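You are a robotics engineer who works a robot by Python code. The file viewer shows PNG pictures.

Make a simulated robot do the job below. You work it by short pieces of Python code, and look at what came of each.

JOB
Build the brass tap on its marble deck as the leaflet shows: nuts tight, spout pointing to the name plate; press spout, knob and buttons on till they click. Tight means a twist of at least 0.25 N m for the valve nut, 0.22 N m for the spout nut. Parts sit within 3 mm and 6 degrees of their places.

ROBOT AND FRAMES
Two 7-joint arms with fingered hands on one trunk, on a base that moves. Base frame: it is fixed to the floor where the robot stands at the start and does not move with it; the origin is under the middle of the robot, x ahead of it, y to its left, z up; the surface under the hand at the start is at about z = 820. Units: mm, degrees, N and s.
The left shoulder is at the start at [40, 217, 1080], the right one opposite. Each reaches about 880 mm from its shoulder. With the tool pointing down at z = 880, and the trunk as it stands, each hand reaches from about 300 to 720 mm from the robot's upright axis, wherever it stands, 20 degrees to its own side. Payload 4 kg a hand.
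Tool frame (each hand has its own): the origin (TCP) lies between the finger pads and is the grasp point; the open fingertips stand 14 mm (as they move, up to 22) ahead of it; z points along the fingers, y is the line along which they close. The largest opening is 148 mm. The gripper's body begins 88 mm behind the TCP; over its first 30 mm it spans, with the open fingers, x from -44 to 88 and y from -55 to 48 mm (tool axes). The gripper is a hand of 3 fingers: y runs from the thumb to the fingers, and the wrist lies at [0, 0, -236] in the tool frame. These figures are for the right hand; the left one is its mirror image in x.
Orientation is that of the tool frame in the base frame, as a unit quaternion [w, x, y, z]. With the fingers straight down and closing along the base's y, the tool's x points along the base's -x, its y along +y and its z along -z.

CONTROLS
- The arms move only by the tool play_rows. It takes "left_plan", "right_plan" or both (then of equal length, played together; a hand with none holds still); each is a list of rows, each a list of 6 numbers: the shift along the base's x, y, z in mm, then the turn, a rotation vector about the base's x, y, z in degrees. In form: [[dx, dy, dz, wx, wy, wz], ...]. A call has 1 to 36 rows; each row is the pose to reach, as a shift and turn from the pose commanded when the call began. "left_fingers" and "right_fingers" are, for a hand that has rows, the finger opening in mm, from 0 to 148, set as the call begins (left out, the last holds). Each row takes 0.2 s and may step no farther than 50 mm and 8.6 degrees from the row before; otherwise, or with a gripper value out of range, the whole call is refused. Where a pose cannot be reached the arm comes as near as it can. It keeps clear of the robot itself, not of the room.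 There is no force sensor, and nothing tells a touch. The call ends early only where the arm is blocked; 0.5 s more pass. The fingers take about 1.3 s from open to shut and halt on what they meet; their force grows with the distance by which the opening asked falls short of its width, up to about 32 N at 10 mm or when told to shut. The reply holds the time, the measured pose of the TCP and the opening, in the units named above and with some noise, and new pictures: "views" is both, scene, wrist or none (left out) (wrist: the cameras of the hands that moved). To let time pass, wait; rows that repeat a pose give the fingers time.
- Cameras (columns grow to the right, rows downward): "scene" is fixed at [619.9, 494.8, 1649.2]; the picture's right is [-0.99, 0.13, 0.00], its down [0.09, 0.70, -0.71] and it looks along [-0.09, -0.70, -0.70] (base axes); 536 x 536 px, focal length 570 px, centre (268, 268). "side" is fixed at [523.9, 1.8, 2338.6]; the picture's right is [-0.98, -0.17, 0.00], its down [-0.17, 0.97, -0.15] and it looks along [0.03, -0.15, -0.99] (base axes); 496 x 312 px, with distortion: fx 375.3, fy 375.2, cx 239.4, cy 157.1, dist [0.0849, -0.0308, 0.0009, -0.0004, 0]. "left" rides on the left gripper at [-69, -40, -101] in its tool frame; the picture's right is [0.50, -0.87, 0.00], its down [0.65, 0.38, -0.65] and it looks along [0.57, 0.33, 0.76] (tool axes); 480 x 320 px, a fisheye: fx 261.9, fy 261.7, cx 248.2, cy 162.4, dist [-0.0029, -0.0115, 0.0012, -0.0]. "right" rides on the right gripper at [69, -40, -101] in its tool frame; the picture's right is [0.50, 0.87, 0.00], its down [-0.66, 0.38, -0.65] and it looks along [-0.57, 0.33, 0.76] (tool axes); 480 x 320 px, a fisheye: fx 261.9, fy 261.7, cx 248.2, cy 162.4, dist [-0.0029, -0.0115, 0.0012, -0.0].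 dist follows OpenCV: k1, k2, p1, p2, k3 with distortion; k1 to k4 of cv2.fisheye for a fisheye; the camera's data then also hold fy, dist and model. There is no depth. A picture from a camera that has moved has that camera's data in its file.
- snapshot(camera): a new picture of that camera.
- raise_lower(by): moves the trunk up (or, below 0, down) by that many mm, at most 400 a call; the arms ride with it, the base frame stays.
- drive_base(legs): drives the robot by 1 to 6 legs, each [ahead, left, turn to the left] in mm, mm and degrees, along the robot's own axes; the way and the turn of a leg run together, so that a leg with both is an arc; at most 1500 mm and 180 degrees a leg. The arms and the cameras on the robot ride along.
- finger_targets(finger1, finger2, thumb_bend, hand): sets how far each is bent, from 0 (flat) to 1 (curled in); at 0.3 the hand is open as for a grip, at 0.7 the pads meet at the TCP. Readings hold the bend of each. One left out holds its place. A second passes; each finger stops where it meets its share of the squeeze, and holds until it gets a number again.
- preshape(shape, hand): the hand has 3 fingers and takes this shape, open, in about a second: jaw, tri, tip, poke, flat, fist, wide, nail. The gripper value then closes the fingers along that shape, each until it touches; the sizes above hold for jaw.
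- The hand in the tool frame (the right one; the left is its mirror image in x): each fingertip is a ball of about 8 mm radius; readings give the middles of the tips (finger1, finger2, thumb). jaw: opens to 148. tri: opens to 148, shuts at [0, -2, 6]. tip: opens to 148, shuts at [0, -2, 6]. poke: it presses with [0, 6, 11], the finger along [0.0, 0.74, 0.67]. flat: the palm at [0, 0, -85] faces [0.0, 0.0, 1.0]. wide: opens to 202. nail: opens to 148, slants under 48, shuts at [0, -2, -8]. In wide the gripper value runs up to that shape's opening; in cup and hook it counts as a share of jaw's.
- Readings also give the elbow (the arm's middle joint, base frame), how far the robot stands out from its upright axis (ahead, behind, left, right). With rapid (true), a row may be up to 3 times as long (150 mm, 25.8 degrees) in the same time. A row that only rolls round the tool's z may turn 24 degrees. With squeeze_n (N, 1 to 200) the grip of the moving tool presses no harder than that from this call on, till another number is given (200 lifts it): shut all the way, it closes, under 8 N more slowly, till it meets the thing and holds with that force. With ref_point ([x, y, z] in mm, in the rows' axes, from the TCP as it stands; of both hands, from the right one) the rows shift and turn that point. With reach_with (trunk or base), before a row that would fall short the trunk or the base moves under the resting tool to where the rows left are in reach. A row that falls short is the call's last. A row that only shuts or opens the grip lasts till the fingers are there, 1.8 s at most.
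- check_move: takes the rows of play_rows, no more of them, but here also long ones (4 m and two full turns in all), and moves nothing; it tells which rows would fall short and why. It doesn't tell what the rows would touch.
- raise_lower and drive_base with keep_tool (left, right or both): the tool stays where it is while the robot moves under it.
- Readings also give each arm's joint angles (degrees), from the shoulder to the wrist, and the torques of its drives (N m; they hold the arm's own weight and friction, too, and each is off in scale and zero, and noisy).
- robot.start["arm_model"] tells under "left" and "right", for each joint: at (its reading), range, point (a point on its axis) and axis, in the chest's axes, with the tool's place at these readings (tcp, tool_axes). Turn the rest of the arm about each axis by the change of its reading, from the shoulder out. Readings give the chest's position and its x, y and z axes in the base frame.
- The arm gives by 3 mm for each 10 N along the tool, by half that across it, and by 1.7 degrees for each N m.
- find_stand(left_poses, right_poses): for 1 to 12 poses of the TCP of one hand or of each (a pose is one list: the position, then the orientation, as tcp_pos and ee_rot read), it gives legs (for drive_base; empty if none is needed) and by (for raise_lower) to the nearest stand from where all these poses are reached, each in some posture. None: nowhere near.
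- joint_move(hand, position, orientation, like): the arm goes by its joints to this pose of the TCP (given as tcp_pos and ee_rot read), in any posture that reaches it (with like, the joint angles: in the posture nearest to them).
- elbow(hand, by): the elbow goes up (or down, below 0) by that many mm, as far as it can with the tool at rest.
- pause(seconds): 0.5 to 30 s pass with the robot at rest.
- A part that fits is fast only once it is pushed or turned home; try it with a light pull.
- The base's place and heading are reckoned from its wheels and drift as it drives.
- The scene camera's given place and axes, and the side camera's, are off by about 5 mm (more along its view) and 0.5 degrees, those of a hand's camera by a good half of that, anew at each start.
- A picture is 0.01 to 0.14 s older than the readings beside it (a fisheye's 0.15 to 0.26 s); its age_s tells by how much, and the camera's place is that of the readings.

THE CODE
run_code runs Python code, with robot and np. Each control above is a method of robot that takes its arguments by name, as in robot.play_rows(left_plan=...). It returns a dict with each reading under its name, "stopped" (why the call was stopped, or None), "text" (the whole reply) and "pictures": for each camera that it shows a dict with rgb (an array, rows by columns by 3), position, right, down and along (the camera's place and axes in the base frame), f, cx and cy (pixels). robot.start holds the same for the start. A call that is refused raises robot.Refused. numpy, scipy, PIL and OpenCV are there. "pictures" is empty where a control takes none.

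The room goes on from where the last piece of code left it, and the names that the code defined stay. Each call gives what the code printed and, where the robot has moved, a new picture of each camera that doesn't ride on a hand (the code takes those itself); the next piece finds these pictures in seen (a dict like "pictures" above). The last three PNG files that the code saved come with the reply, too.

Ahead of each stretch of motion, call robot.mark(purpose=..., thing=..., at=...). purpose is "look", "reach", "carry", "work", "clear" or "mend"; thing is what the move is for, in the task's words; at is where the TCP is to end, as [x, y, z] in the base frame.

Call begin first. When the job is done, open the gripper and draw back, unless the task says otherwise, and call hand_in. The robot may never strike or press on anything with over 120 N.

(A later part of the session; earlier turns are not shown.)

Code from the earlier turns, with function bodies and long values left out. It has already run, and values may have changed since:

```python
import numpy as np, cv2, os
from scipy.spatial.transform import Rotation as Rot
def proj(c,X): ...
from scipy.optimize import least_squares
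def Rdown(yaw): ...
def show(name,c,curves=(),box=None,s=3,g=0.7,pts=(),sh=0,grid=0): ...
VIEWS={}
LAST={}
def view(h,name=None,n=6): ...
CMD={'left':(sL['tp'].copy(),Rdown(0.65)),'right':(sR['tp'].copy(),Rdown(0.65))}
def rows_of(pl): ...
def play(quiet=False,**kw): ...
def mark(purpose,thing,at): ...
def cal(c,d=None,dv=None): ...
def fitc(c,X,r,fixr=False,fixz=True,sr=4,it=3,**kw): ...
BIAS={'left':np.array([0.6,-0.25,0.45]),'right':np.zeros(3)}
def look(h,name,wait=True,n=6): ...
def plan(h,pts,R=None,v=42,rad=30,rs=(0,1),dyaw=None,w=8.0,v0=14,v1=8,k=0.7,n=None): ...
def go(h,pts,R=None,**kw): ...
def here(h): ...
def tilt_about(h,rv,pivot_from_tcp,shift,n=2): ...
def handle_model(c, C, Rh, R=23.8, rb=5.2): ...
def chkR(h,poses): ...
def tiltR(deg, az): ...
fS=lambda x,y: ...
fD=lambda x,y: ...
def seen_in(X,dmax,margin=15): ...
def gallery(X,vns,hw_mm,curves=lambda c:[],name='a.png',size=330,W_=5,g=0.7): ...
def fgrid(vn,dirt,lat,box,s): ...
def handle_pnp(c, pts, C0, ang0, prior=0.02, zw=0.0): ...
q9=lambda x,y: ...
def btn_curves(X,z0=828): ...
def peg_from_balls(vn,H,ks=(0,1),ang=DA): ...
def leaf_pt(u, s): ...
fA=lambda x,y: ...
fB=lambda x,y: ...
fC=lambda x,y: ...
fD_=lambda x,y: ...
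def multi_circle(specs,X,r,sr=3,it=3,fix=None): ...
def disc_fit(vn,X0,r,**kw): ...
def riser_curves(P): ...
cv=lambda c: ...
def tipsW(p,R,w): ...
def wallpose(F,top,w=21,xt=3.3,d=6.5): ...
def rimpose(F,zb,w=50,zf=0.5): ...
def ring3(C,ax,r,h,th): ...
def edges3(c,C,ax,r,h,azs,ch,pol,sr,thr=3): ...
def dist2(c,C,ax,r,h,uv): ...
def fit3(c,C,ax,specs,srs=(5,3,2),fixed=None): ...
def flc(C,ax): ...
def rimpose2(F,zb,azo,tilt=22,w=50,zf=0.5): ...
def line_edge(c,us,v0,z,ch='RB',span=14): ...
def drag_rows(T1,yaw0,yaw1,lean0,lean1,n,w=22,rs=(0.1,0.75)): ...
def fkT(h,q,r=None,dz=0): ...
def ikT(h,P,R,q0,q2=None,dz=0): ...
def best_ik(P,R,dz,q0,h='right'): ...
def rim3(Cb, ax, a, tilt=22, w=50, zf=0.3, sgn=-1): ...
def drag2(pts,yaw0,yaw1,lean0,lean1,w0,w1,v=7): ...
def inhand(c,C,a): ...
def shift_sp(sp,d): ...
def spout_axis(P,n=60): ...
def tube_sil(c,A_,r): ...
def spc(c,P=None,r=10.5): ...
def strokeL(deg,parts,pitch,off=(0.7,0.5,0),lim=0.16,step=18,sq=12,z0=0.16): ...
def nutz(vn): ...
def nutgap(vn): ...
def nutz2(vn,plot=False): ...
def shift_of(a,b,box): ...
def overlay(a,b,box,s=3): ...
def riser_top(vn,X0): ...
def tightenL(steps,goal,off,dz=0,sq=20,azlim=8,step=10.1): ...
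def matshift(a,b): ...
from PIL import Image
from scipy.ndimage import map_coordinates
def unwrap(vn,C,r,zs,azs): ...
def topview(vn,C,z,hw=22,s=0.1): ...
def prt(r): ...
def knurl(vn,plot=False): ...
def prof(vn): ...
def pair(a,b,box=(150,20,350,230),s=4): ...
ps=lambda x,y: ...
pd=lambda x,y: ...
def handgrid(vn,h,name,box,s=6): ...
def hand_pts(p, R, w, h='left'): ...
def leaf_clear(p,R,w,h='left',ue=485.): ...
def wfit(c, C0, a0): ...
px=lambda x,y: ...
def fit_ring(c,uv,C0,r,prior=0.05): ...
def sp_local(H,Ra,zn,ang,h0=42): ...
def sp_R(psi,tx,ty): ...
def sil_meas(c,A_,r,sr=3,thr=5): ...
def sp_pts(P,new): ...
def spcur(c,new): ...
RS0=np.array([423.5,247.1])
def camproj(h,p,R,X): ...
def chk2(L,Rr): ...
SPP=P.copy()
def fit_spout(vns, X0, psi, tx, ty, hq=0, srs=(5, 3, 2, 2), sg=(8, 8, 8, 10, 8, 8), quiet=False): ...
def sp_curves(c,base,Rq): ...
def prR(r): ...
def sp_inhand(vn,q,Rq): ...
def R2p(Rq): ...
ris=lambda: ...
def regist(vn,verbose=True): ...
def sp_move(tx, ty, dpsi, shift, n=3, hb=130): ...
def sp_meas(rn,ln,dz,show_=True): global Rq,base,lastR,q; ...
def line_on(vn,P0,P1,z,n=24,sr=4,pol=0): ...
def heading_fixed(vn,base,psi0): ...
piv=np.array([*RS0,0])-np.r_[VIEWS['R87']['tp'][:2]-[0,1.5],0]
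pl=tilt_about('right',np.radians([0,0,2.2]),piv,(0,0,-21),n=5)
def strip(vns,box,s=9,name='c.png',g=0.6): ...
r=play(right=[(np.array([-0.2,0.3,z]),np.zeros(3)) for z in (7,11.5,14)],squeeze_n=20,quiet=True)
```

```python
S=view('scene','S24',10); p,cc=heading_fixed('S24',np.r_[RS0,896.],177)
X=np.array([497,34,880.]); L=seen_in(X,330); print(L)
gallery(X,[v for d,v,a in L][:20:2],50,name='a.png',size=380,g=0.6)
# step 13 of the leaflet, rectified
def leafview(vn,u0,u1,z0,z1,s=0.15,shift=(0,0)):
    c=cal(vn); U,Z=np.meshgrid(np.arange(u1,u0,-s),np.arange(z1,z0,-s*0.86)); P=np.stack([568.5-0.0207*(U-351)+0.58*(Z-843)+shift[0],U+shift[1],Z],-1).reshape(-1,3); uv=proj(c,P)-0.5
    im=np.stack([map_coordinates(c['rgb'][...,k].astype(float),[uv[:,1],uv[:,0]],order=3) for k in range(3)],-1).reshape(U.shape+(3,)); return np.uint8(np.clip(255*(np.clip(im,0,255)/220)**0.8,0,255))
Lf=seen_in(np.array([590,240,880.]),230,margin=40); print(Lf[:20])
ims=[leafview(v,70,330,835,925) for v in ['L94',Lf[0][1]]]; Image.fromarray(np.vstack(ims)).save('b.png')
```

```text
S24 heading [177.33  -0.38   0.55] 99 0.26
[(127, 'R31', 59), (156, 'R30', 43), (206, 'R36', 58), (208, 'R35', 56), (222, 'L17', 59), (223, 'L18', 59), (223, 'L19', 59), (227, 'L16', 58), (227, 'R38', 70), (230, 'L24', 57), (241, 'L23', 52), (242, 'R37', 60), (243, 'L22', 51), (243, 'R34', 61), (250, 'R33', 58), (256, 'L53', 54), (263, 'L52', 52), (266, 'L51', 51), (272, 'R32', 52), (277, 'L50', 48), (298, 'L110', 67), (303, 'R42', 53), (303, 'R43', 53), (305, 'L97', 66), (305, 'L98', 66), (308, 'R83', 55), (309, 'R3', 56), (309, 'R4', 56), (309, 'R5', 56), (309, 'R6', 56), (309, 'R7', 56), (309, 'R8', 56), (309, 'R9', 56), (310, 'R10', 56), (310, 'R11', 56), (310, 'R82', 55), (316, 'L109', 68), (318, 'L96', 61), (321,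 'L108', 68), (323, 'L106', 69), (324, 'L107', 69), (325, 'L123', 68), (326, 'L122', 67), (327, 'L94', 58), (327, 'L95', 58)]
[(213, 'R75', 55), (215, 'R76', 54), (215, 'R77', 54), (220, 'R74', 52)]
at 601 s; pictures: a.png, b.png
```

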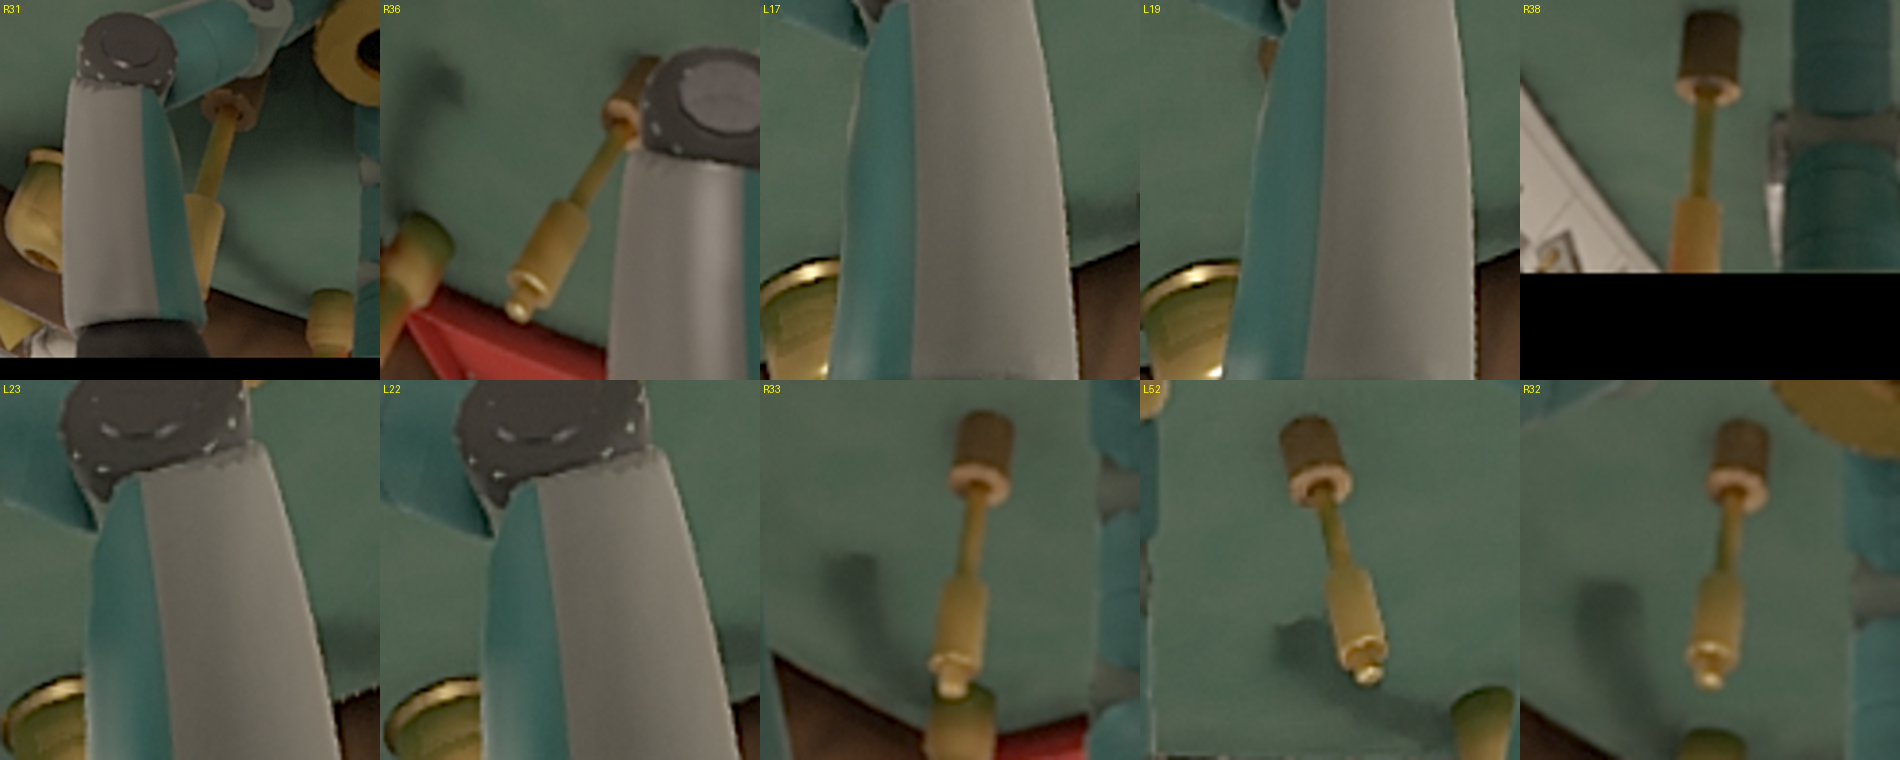

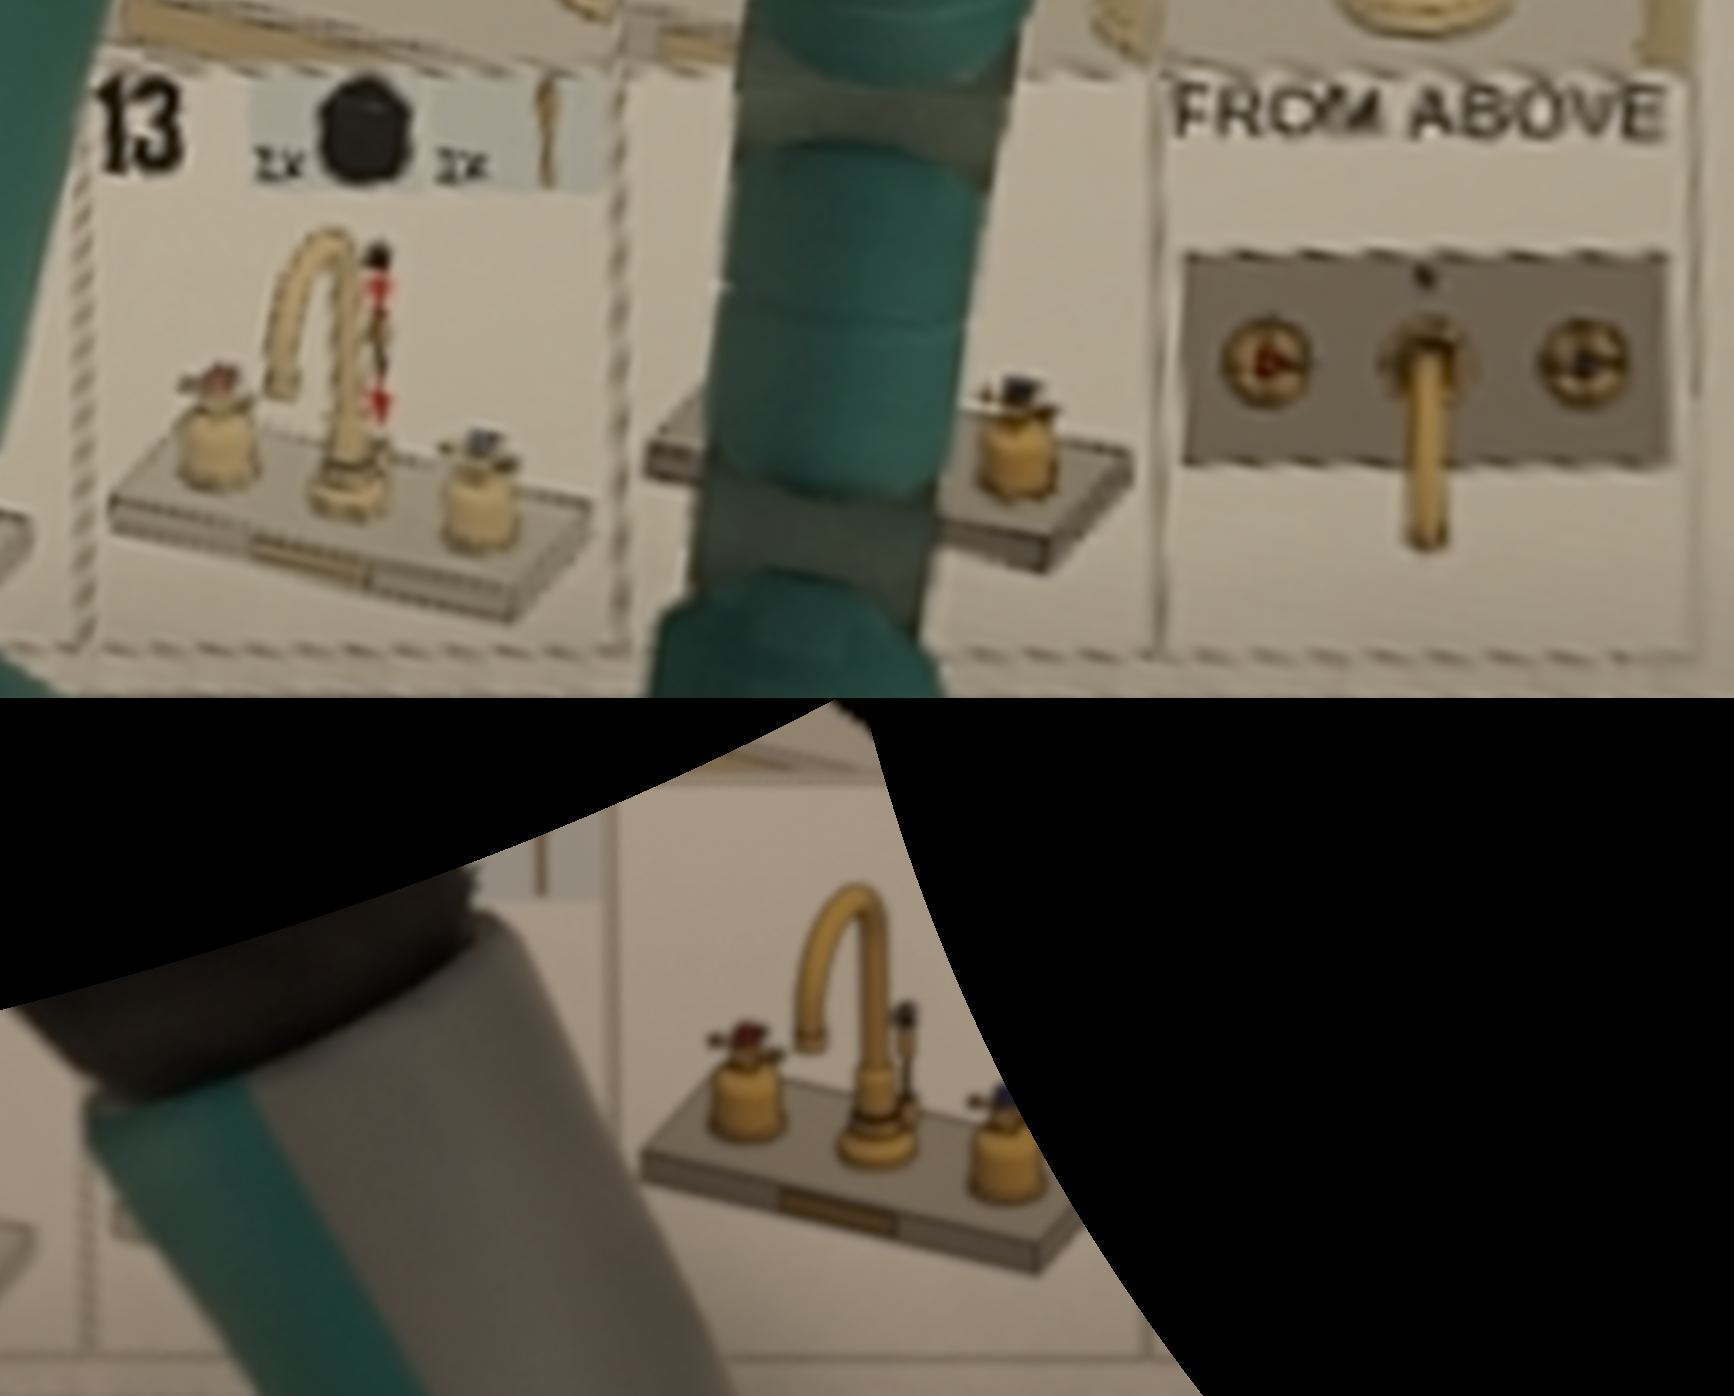

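```python
def hand_pts(p,R,w,h='left'):
    rho=w/2+8; S=[]; sx=-1 if h=='left' else 1
    for a in (30,150,-90):
        e=np.array([np.cos(np.radians(a)),np.sin(np.radians(a)),0])
        ch=[e*rho+[0,0,6],e*(rho+(17.5 if a!=-90 else 11))+[0,0,-8 if a!=-90 else -12],e*(rho*0.6+40)+[0,0,-40],e*31+[0,0,-95]]
        for k in range(3):
            for f in np.linspace(0,1,6): S.append((ch[k]*(1-f)+ch[k+1]*f,[8.5,9.5,11.5][k]))
    L3=[30*np.array([np.cos(np.radians(a)),np.sin(np.radians(a)),0]) for a in (30,150,-90)]
    for z,k in [(-98,1),(-112,1),(-126,0.75),(-136,0.5)]:
        for i in range(3):
            for f in np.linspace(0,1,6)[:-1]: S.append((k*(L3[i]*(1-f)+L3[(i+1)%3]*f)+[0,0,z],18.5))
    S.append((np.array([0,36,-107.]),14))
    for z,r_ in [(-150,31),(-170,31),(-190,33),(-210,38),(-236,48)]:
        for a in range(0,360,20): S.append((np.array([(r_-3)*np.cos(np.radians(a)),(r_-3)*np.sin(np.radians(a)),z]),3))
    for f in np.linspace(0.5,1.2,4): S.append((np.array([69*sx*f,-40*f,-110]),18))
    C=np.array([s[0] for s in S])@R.T+p; return C,np.array([s[1] for s in S])
SPA=np.r_[RS0,896.]+sp_local(*SPP[3:7],h0=0)@sp_R(177.3,0,0).T
from scipy.interpolate import interp1d
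SPA=interp1d(np.arange(len(SPA)),SPA,axis=0)(np.arange(0,len(SPA)-1,0.25)); SPr=np.where((SPA[:,2]<933)&(SPA[:,0]>415),14,10.2)
def sp_clear(p,R,w,h='right'):
    C,r_=hand_pts(p,R,w,h); d=np.linalg.norm(C[:,None]-SPA[None],axis=2)-r_[:,None]-SPr[None]; i=np.unravel_index(d.argmin(),d.shape)[0]; return round(float(d.min()),1),(R.T@(C[i]-p)).round().tolist()
# rod
def rod_curves(c,Bp,ax,prof):
    th=np.linspace(0,2*np.pi,20); out=[]
    for h0,h1,r_ in prof:
        A_=Bp+np.linspace(h0,h1,8)[:,None]*ax; a,b=tube_sil(c,A_,r_); out.append(np.r_[a,b,ring3(Bp,ax,r_,h1,th)[0],ring3(Bp,ax,r_,h0,th)[0]])
    return out
ro=['R33','R32','L52','L50','L51','R36','R38','R42','R31','R34']; rn=['L124','R81','R82','R84']
def rod_fit(ro,rn,P,srs=(5,3,2,2),sg=(5,5,4,4,1,1,1.5,1.5)):
    P=np.array(P,float); P0=P.copy(); segs=[(np.linspace(26,46,6),4),(np.linspace(54,70,6),5)]
    def axp(P,new,hs):
        ax=np.array([np.radians(P[2]),np.radians(P[3]),1]); return np.array([P[0]+new*P[6],P[1]+new*P[7],830.])+hs[:,None]*ax
    for sr in srs:
        ob=[(cal(v),v in rn,hs,k,sil_meas(cal(v),axp(P,v in rn,hs),P[k],sr,thr=3)) for v in ro+rn for hs,k in segs]
        def g(P):
            res=[]
            for c,new,hs,k,o in ob:
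                sl=[proj(c,x) for x in tube_sil(c,axp(P,new,hs),P[k])]; res+=[(sl[a][i]-u)@n for a,i,u,n in o]
            return np.r_[res,(P-P0)/np.array(sg)]
        s=least_squares(g,P,loss='cauchy',f_scale=max(0.5,sr/3)); P=s.x
    print('rod',P.round(2),len(s.fun),np.median(np.abs(s.fun)).round(2)); return P
RP=rod_fit(ro,rn,[498.6,36,0,0,2.5,5.5,-3,-3])
prof=[(0,50,RP[4]),(50,74,RP[5]),(74,82,3)]
def rc(c,new): 
    ax=np.array([np.radians(RP[2]),np.radians(RP[3]),1]); return rod_curves(c,np.array([RP[0]+new*RP[6],RP[1]+new*RP[7],830.]),ax,prof)
gallery(np.array([497,35,875.]),['R33','L52','R36','R38','R32'],52,curves=lambda c:rc(c,0),name='a.png',size=380,g=0.6)
gallery(np.array([495,32,875.]),['L124','R81','R82','R84','S24'],52,curves=lambda c:rc(c,1),name='b.png',size=380,g=0.6)
```

```text
rod [500.15  34.69  -0.1    1.08   2.91   6.02  -3.65  -1.96] 306 0.22
at 601 s; pictures: a.png, b.png
```

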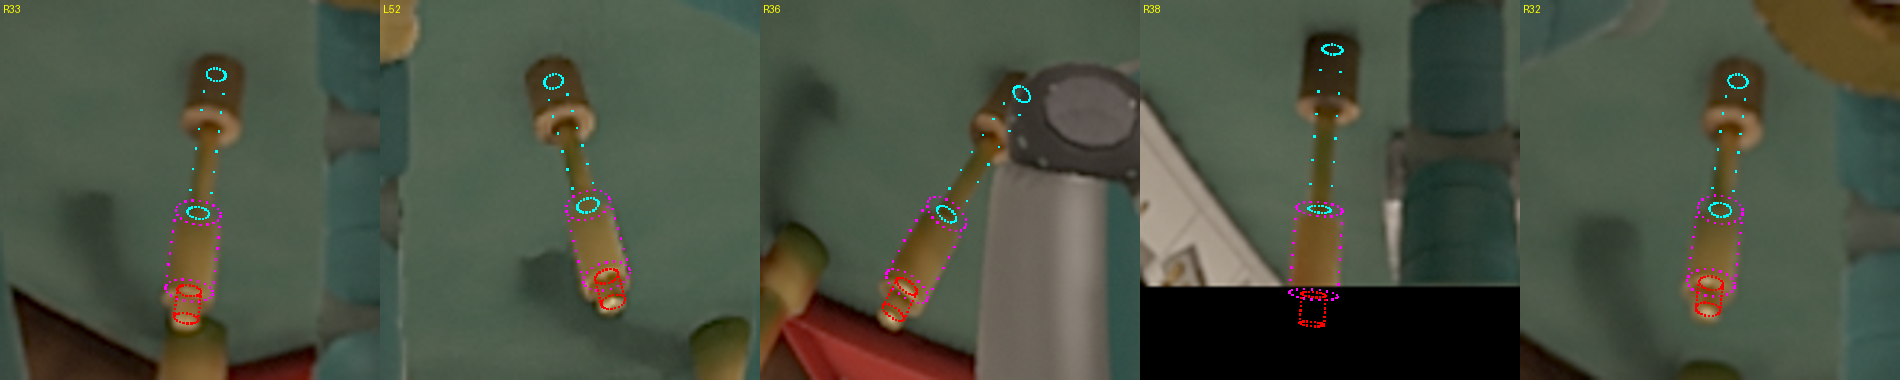

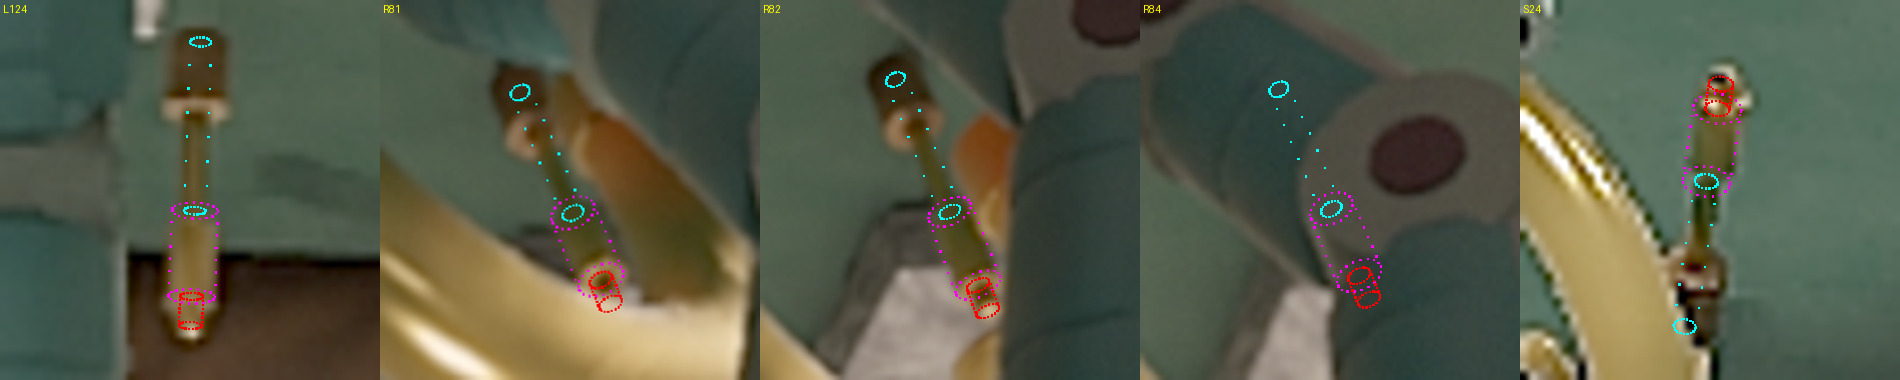

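```python
BIAS['right']=np.array([-1.3,0.9,2.0]); RR=Rdown(207.4); h0=here('right'); print(h0)
pts=[(482,245,1027),(497,70,975),(496.4,34,936)]
pl=plan('right',np.array(pts)-BIAS['right'],RR,v=40,rad=25,rs=(0.22,0.93),v0=10)
out=[]
for s,rv in pl:
    R=Rot.from_rotvec(rv).as_matrix()@CMD['right'][1]; out.append((sp_clear(h0+s,R,60)[0],float(leaf_clear(h0+s,R,60,'right')[0])))
print(len(pl),out); print(robot.check_move(right_plan=rows_of(pl))['text'])
GD=np.array([475.3,245.2,876.4])
for t in (0,2,3,4):
    R=tiltR(t,177.4)@RR; print(t,[sp_clear(np.r_[GD[:2],z],R,w) for z,w in [(955,11),(928,11),(928,30),(950,34)]])
assert min(o[0] for o in out)>4
mark('clear','spout',pts[0])
r=play(right=[(np.array([0,0,-2.5]),np.zeros(3))]*3,right_fingers=60,squeeze_n=20,quiet=True); prR(r)
pl=plan('right',np.array(pts)-BIAS['right'],RR,v=40,rad=25,rs=(0.22,0.93),v0=10)
mark('reach','pop-up rod',(496.4,34,901))
r=play(right=pl,squeeze_n=5); c=look('right','R91'); look('left','L132',wait=False)
show('a.png',cal('R91'),s=2.5,curves=rc(cal('R91'),1))
S=view('scene','S25',10); p,cc=heading_fixed('S25',np.r_[RS0,896.],177); strip(['L131','L132'],(182,135,240,205),s=13)
```

```text
[ 423.169  249.416 1030.655]
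20 [(14.3, 159.6), (15.1, 142.5), (23.6, 115.0), (13.9, 111.2), (3.9, 110.3), (3.5, 110.4), (14.5, 108.3), (32.2, 101.8), (52.1, 96.8), (73.0, 93.4), (94.2, 91.5), (93.6, 91.2), (94.5, 92.4), (97.5, 91.7), (102.7, 85.3), (109.5, 79.3), (117.7, 73.7), (127.1, 68.5), (136.6, 65.6), (141.7, 64.7)]
every row is in reach
right fingertips at the last pose, as now bent (base frame): [[281.0, -425.0, 931.0], [262.0, -414.0, 932.0], [282.0, -403.0, 931.0]]
0 [(10.9, [-16.0, -3.0, -98.0]), (8.4, [-16.0, -3.0, -98.0]), (8.4, [-16.0, -3.0, -98.0]), (9.9, [-16.0, -3.0, -98.0])]
2 [(14.3, [-16.0, -3.0, -98.0]), (11.8, [-16.0, -3.0, -98.0]), (11.8, [-16.0, -3.0, -98.0]), (13.3, [-16.0, -3.0, -98.0])]
3 [(16.0, [-16.0, -3.0, -98.0]), (13.5, [-16.0, -3.0, -98.0]), (13.5, [-16.0, -3.0, -98.0]), (15.0, [-16.0, -3.0, -98.0])]
4 [(17.8, [-16.0, -3.0, -98.0]), (15.3, [-16.0, -3.0, -98.0]), (15.3, [-16.0, -3.0, -98.0]), (16.7, [-16.0, -3.0, -98.0])]
Traceback (most recent call last):
  File "code306", line 11, in <module>
    assert min(o[0] for o in out)>4
           ^^^^^^^^^^^^^^^^^^^^^^^^
AssertionError
at 601 s; pictures: scene, side
```

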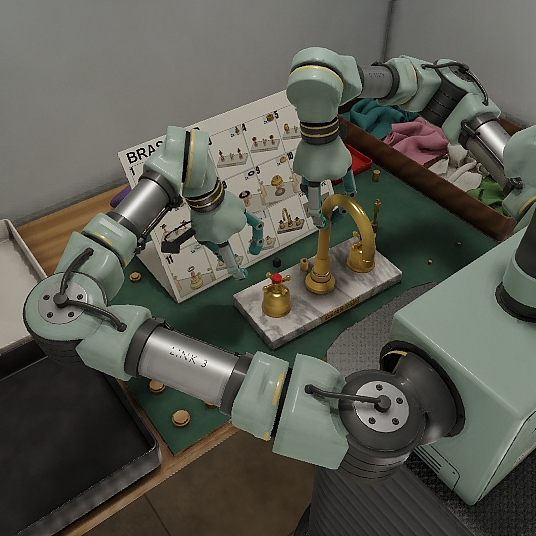

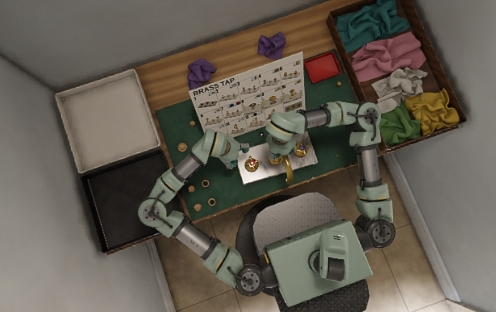

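```python
pts=[(507,245,1028),(500,70,975),(496.4,34,936)]
pl=plan('right',np.array(pts)-BIAS['right'],RR,v=40,rad=25,rs=(0.24,0.93),v0=10)
out=[]
for s,rv in pl:
    R=Rot.from_rotvec(rv).as_matrix()@CMD['right'][1]; out.append((sp_clear(h0+s,R,60)[0],float(leaf_clear(h0+s,R,60,'right')[0])))
print(len(pl),out)
assert min(o[0] for o in out)>10
mark('clear','spout',pts[0])
r=play(right=[(np.array([0,0,-2.5]),np.zeros(3))]*3,right_fingers=60,squeeze_n=20,quiet=True); prR(r)
pl=plan('right',np.array(pts)-BIAS['right'],RR,v=40,rad=25,rs=(0.24,0.93),v0=10)
mark('reach','pop-up rod',(496.4,34,901))
r=play(right=pl,squeeze_n=5); c=look('right','R91'); look('left','L132',wait=False)
show('a.png',cal('R91'),s=2.5,curves=rc(cal('R91'),1))
S=view('scene','S25',10); p,cc=heading_fixed('S25',np.r_[RS0,896.],177); strip(['L131','L132'],(182,135,240,205),s=13)
```

```text
20 [(14.0, 159.5), (14.8, 142.0), (37.3, 110.1), (39.5, 96.4), (28.0, 94.3), (20.0, 95.5), (19.2, 95.9), (29.2, 90.4), (46.2, 86.4), (66.2, 84.0), (87.7, 83.2), (98.4, 84.1), (97.2, 86.5), (98.5, 87.4), (102.6, 82.1), (109.0, 77.1), (117.2, 72.2), (126.9, 67.6), (136.6, 65.2), (141.7, 64.7)]
602.2 [ 423.6  247.2 1028.1] yaw 89.4 lag [-0.28  0.07  0.21] tq [17.95, -0.1, 6.01, -1.95, 0.11, 0.11, -0.05] err [-0.9 -1.3  1.9] az [ 30. 150. -91.] rho [37.5 36.9 37.7] z [6.5 4.7 5.6] w 58.5
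t=607.5 right p=[495.6  34.3 936.6] err=[-2.1  1.2  2.6] yaw=-152.6 rerr=[ 0.16 -0.33 -0.03] w=59.1 q=[108.4, 48.3, -98.6, 107.7, -113.1, 110.8, -94.0]
   tips=[[33.6, 19.7, 7.1], [-33.3, 18.0, 4.8], [-0.8, -37.7, 6.3]] tq=[15.26, -2.73, 6.18, -2.08, -0.02, -0.1, -0.03]
R91 tcp [495.77  33.47 936.06] err [-1.93  0.37  2.06] rerr [ 0.17 -0.22 -0.07] read-cam [2.53 2.26 0.4 ] w 59.1
L132 tcp [475.   392.63 970.44] err [1.   0.13 1.24] rerr [ 0.05  0.05 -0.01] read-cam [0.18 0.05 0.1 ] w 40.5
S25 heading [177.13  -0.27   0.37] 107 0.27
at 608 s; pictures: scene, side, a.png, c.png
```

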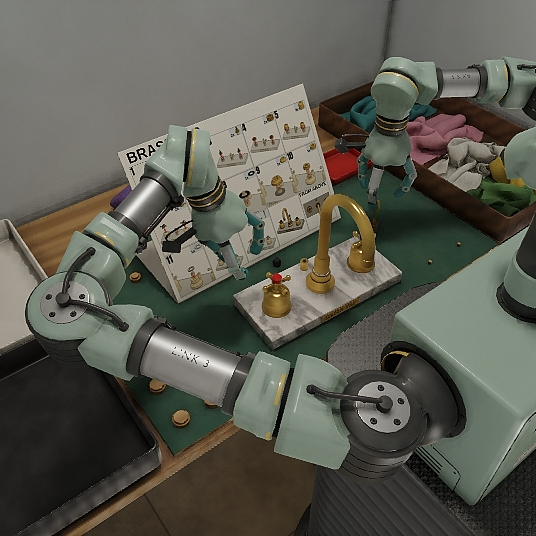

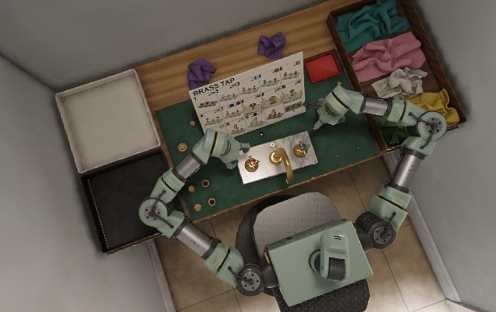

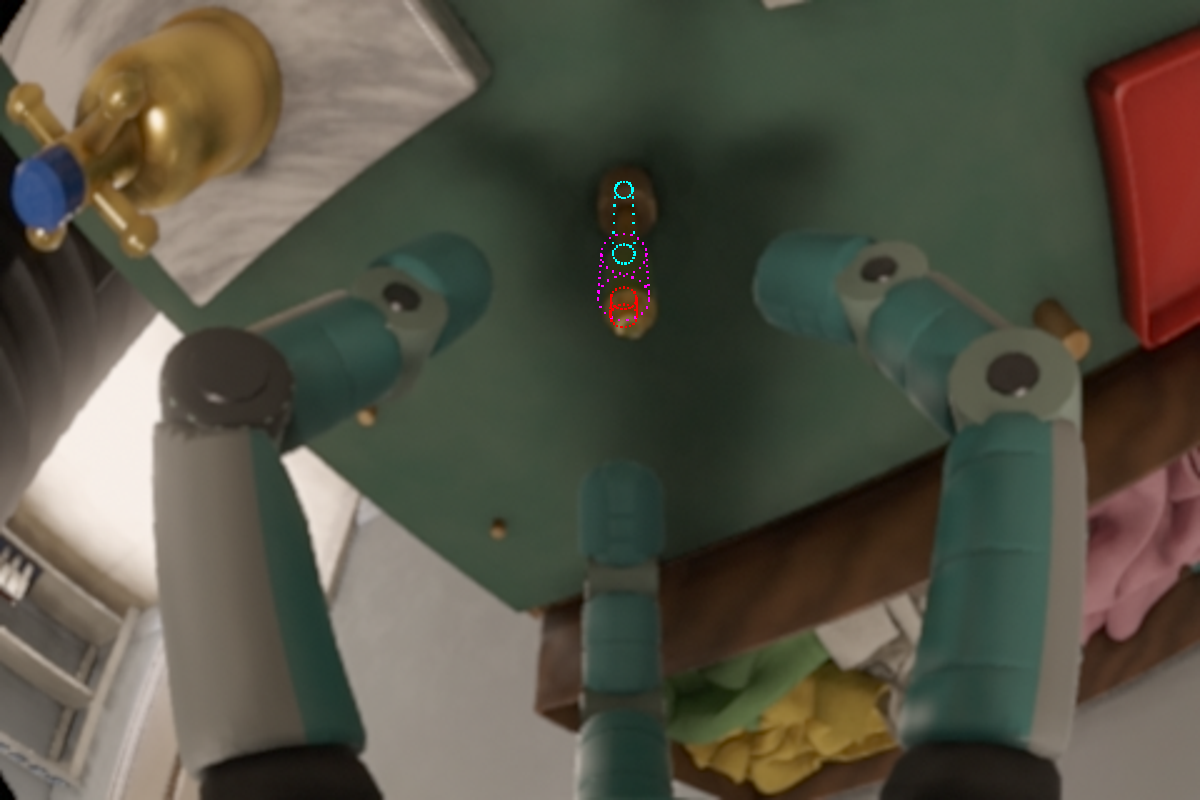

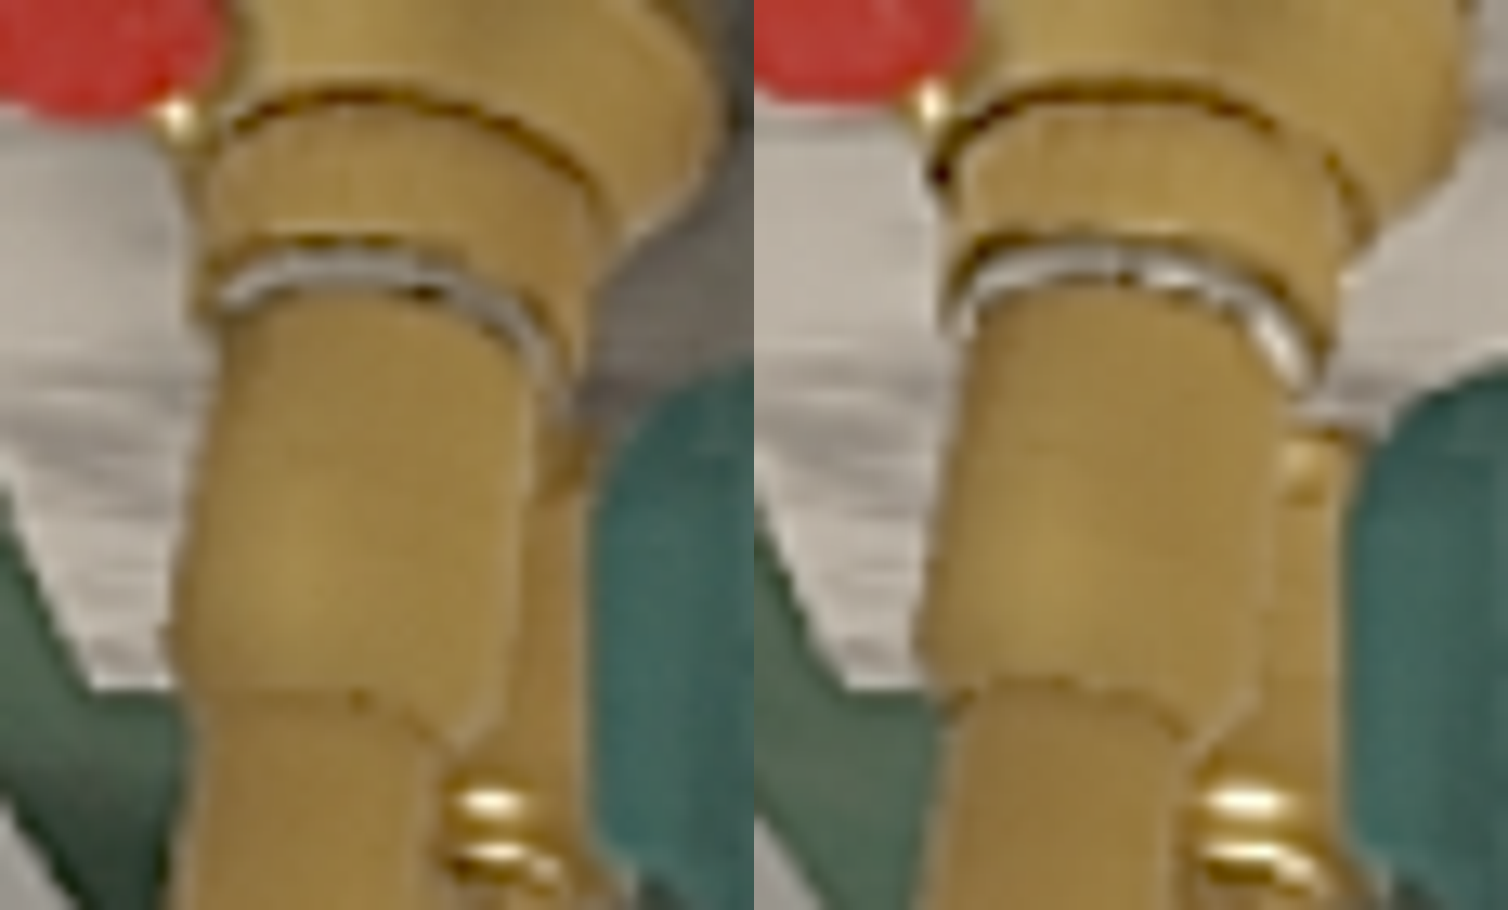

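```python
c=cal('R91')
for z in (905,907,909):
    X,r_,uv,e=fitc(c,[497,33,z],6,ch=(1,-0.7,-0.3),pol=-1,sr=4,arc=[(70,150),(210,290)],n=48,thr=1.5); print(z,X.round(2),round(r_,2),len(uv),round(e,2),(c['tR'].T@(X-c['tp'])).round(2))
X,r_,uv,e=fitc(c,[497,33,851],8,ch=(1,-1,0),pol=-1,sr=3,arc=[(60,120),(240,300)],n=48,thr=1); print('cup',X.round(2),round(r_,2),len(uv),round(e,2))
X,r_,uv,e=fitc(c,[497,33,829.7],8,ch=(1,-1,0),pol=-1,sr=3,arc=[(-80,80)],n=48,thr=1,fixr=True); print('cup foot',X.round(2),round(r_,2),len(uv),round(e,2))
RP2=rod_fit([],['R91','L132','R81','R82'],[RP[0]+RP[6],RP[1]+RP[7],RP[2],RP[3],2.9,6,0,0],srs=(3,2,2),sg=(3,3,2,2,.2,.2,.01,.01))
ax=np.array([np.radians(RP2[2]),np.radians(RP2[3]),1]); prof=[(0,51,2.9),(51,77,6),(77,85,3.2)]
a=show(None,c,s=12,box=(225,55,275,145),sh=0.7,g=0.5); b=show(None,c,s=12,box=(225,55,275,145),sh=0.7,g=0.5,curves=rod_curves(c,np.r_[RP2[:2],830],ax,prof))
Image.fromarray(np.hstack([a,b])).save('a.png')
print('sleeve middle',np.r_[RP2[:2],830]+65*ax)
```

```text
905 [496.    30.64 905.  ] 6.16 21 0.2 [-1.25  2.64 31.05]
907 [496.61  31.7  907.  ] 6.06 21 0.2 [-0.21  1.98 29.06]
909 [497.25  32.78 909.  ] 5.98 21 0.2 [ 0.86  1.31 27.07]
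cup [497.52  32.94 851.  ] 9.05 18 0.23
cup foot [497.28  32.67 829.7 ] 8 21 0.38
rod [497.    31.12  -0.4    2.31   2.9    5.98   0.    -0.  ] 84 0.27
sleeve middle [496.548  33.742 895.   ]
at 608 s; pictures: a.png
```

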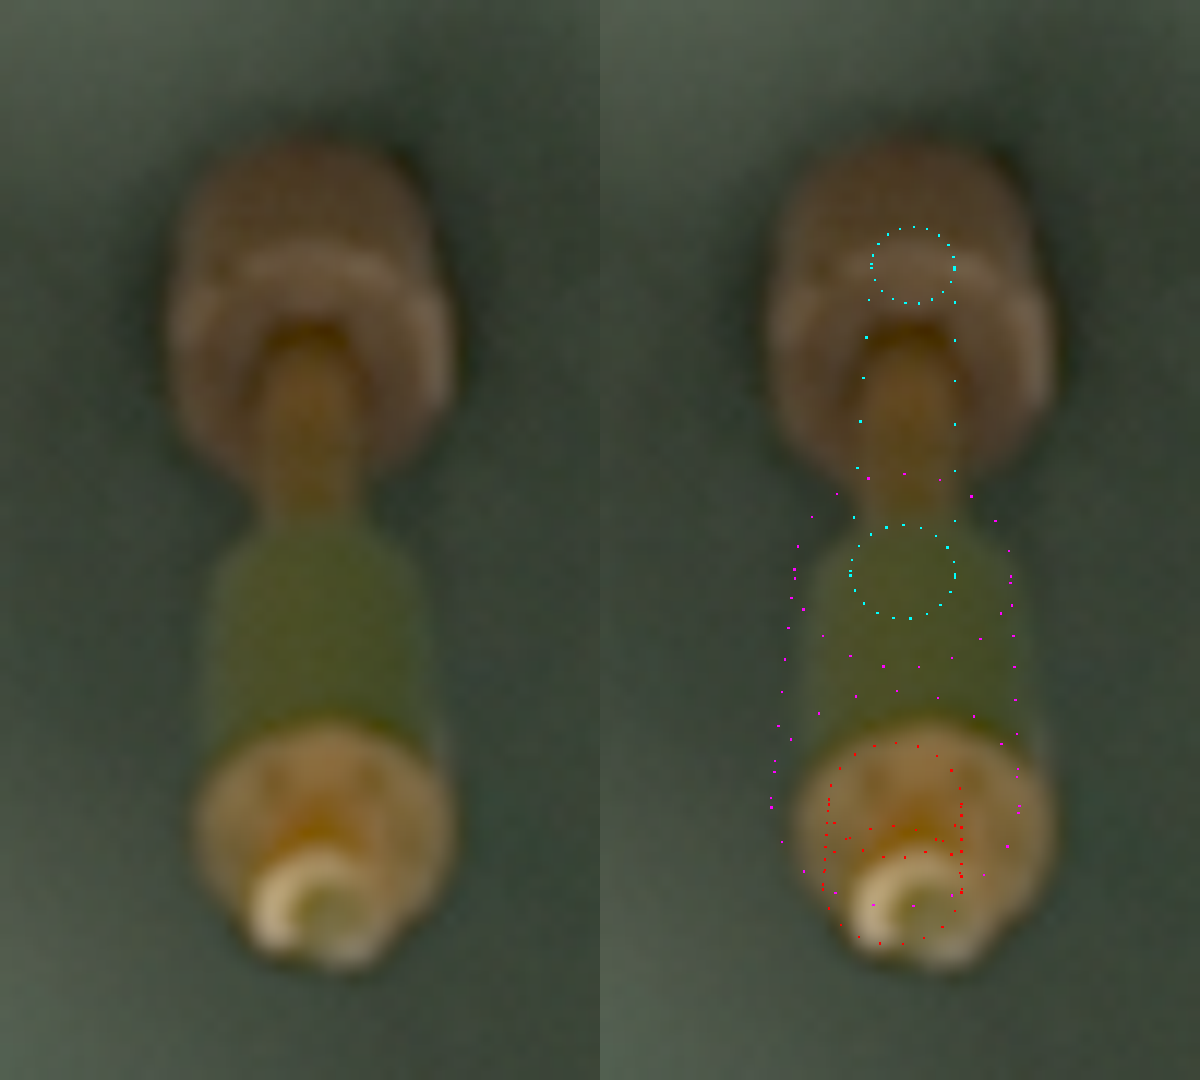

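```python
BIAS['right']=np.array([-1.8,0.5,2.0])
mark('reach','pop-up rod',(497,32.3,902))
r=go('right',[(497,32.3,902)],v=16,v0=10,v1=6,f=28,squeeze_n=5)
c=look('right','R92'); look('left','L133',wait=False); c=cal('R92')
for z in (906,907.5,909):
    X,r_,uv,e=fitc(c,[497,32.3,z],6,ch=(1,-0.7,-0.3),pol=-1,sr=4,arc=[(70,150),(210,290)],n=48,thr=1.5); print(z,X.round(2),round(r_,2),len(uv),round(e,2),(c['tR'].T@(X-c['tp'])).round(2))
show('a.png',c,s=7,box=(180,50,320,200),sh=0.7,g=0.5,curves=rod_curves(c,np.array([497,32.3,830]),np.array([0,0,1.]),prof))
```

```text
t=609.4 right p=[496.9  30.1 903. ] err=[-1.9 -1.7  3. ] yaw=-152.6 rerr=[ 0.16 -0.33 -0.03] w=29.4 q=[104.3, 49.0, -99.2, 108.6, -115.0, 106.9, -92.0]
   tips=[[17.6, 10.8, 4.9], [-18.7, 10.7, 4.5], [-0.1, -21.1, 5.0]] tq=[15.77, -1.19, 6.39, -1.54, 0.04, -0.04, -0.08]
R92 tcp [498.18  30.85 902.53] err [-0.62 -0.95  2.53] rerr [ 0.15 -0.25 -0.1 ] read-cam [ 0.39 -0.19  1.29] w 29.8
L133 tcp [475.03 392.67 970.44] err [1.03 0.17 1.24] rerr [ 0.11  0.11 -0.02] read-cam [0.22 0.14 0.1 ] w 40.5
906 [496.11  30.37 906.  ] 6.18 20 0.15 [-2.03 -0.53 -3.48]
907.5 [496.77  31.42 907.5 ] 6.08 20 0.16 [-0.96 -1.16 -4.98]
909 [497.44  32.46 909.  ] 5.98 20 0.16 [ 0.11 -1.78 -6.47]
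at 610 s; pictures: scene, side, a.png
```

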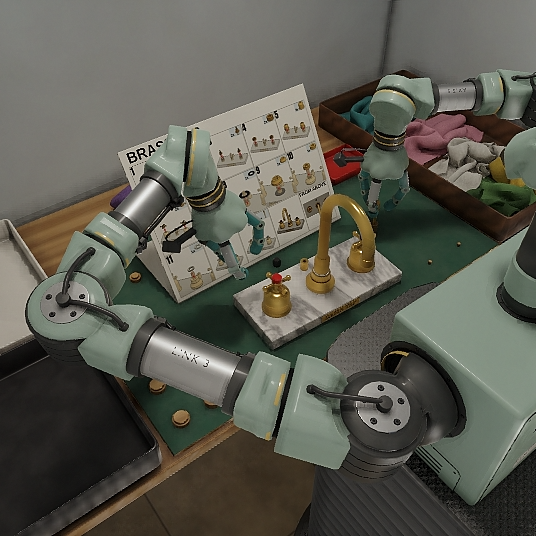

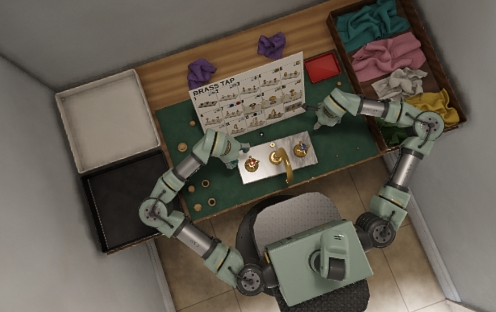

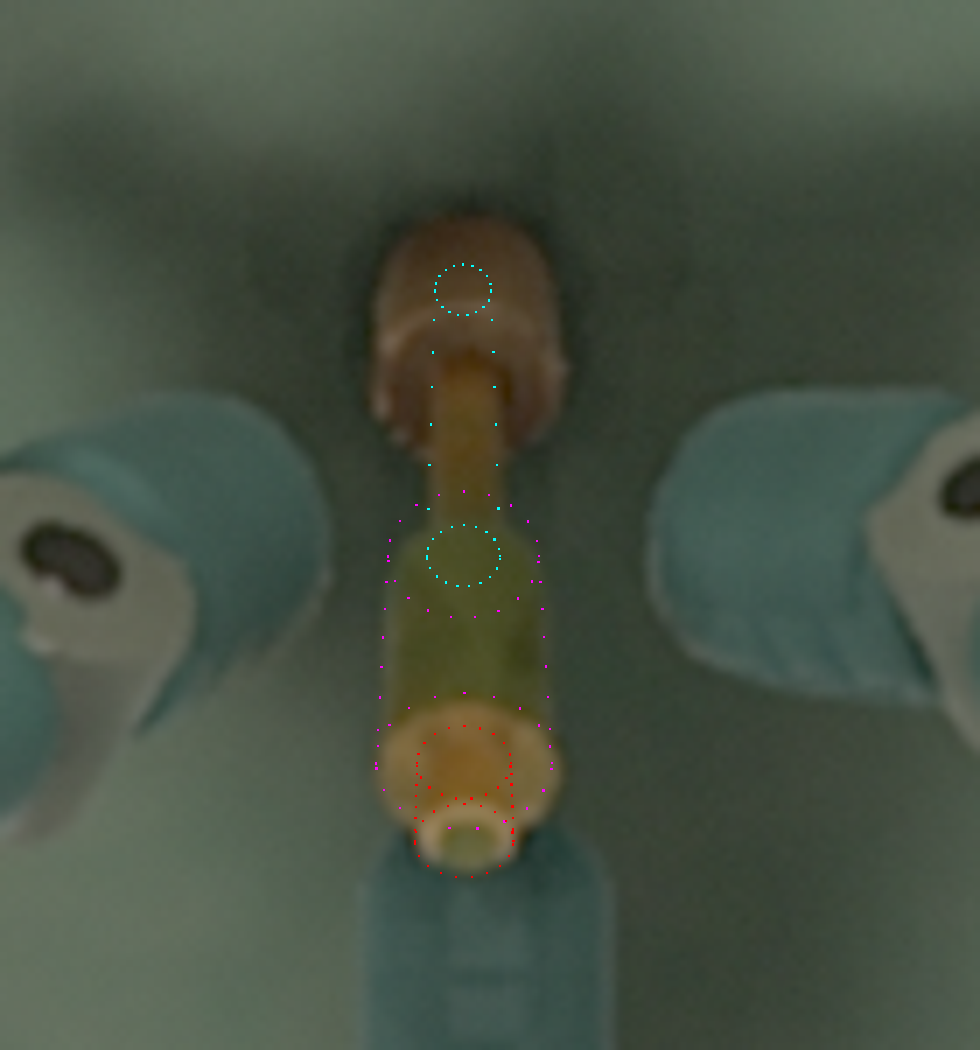

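```python
r=play(right=[(np.array([-1.1,1.0,0]),np.zeros(3))]*5,right_fingers=0,squeeze_n=4,quiet=True); prR(r)
t=np.array(r['right_fingertips'])
if np.hypot(t[:,0],t[:,1]).mean()>14.5: r=robot.pause(seconds=0.5); LAST['r']=r; prR(r); t=np.array(r['right_fingertips'])
assert 10<np.hypot(t[:,0],t[:,1]).mean()<14.5
mark('carry','pop-up rod',(475.3,245.2,956))
h0=here('right'); r=go('right',[h0+[0,0,32]],v=14,v0=6,v1=14,squeeze_n=4,quiet=True); prR(r)
c=look('right','R93',n=4); look('left','L134',wait=False,n=4); c=cal('R93'); prR(LAST['r'])
def rod_pose(vns,C,tx,ty,srs=(4,3,2),sg=(2,2,4,4),quiet=False):
    # C: point of the sleeve's middle (65 above the lower end); z is kept
    q0=np.r_[C[:2],tx,ty]; q_=q0.copy(); segs=[(np.linspace(-60,-19,9),2.9),(np.linspace(-8,9,5),6.0)]
    axp=lambda q,hs:np.r_[q[:2],C[2]]+hs[:,None]*np.array([np.radians(q[2]),np.radians(q[3]),1])
    for sr in srs:
        ob=[(cal(v),hs,r_,sil_meas(cal(v),axp(q_,hs),r_,sr,thr=2)) for v in vns for hs,r_ in segs]
        def g(q):
            res=[]
            for c,hs,r_,o in ob:
                sl=[proj(c,x) for x in tube_sil(c,axp(q,hs),r_)]; res+=[(sl[a][i]-u)@n for a,i,u,n in o]
            return np.r_[res,(q-q0)/np.array(sg)]
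        s=least_squares(g,q_,loss='cauchy',f_scale=max(0.5,sr/3)); q_=s.x
    ax=np.array([np.radians(q_[2]),np.radians(q_[3]),1]); tip=np.r_[q_[:2],C[2]]-65*ax
    if not quiet: print('rod',q_.round(2),'tip',tip.round(2),[len(o[3]) for o in ob],np.median(np.abs(s.fun)).round(2))
    return tip,ax
tip,ax=rod_pose(['R93','L134'],c['tp']+[0,0,-6.5],0,0); prof=[(0,53,2.9),(53,77,6),(77,85,3.2)]
show('a.png',c,s=7,box=(180,50,320,200),sh=0.7,g=0.5,curves=rod_curves(c,tip,ax,prof)); gallery(tip+[0,0,30],['L134'],60,curves=lambda c:rod_curves(c,tip,ax,prof),name='b.png',size=700)
```

```text
611.5 [496.4  33.6 901.5] yaw -152.6 lag [ 0.16 -0.33 -0.03] tq [15.79, -1.62, 6.5, -1.34, 0.0, -0.02, -0.07] err [-1.3  0.8  1.5] az [ 29. 149. -92.] rho [14.1 11.6 10.5] z [4.8 5.7 5.4] w 8.5
612.8 [497.1  33.4 933.7] yaw -152.6 lag [ 0.16 -0.33 -0.03] tq [16.6, -2.76, 6.54, -2.13, 0.09, 0.06, -0.1] err [-0.6  0.6  1.7] az [ 29. 149. -91.] rho [14.1 11.6  9.8] z [4.8 5.7 5.4] w 8.8
R93 tcp [498.07  32.05 933.93] err [ 0.37 -0.75  1.93] rerr [ 0.1  -0.25 -0.02] read-cam [ 1.03  3.31 -0.22] w 8.8
L134 tcp [475.01 392.63 970.44] err [1.01 0.13 1.24] rerr [ 0.05  0.05 -0.01] read-cam [0.17 0.05 0.09] w 40.5
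613.3 [497.3  33.3 933.6] yaw -152.6 lag [ 0.16 -0.33 -0.03] tq [15.83, -2.37, 6.47, -1.81, 0.01, -0.03, -0.04] err [-0.4  0.5  1.6] az [ 29. 149. -91.] rho [14.1 11.6  9.8] z [4.8 5.7 5.4] w 8.8
rod [498.81  35.92   0.4    2.58] tip [498.36  33.   862.43] [2, 4, 18, 5] 0.37
at 613 s; pictures: scene, side, a.png, b.png
```

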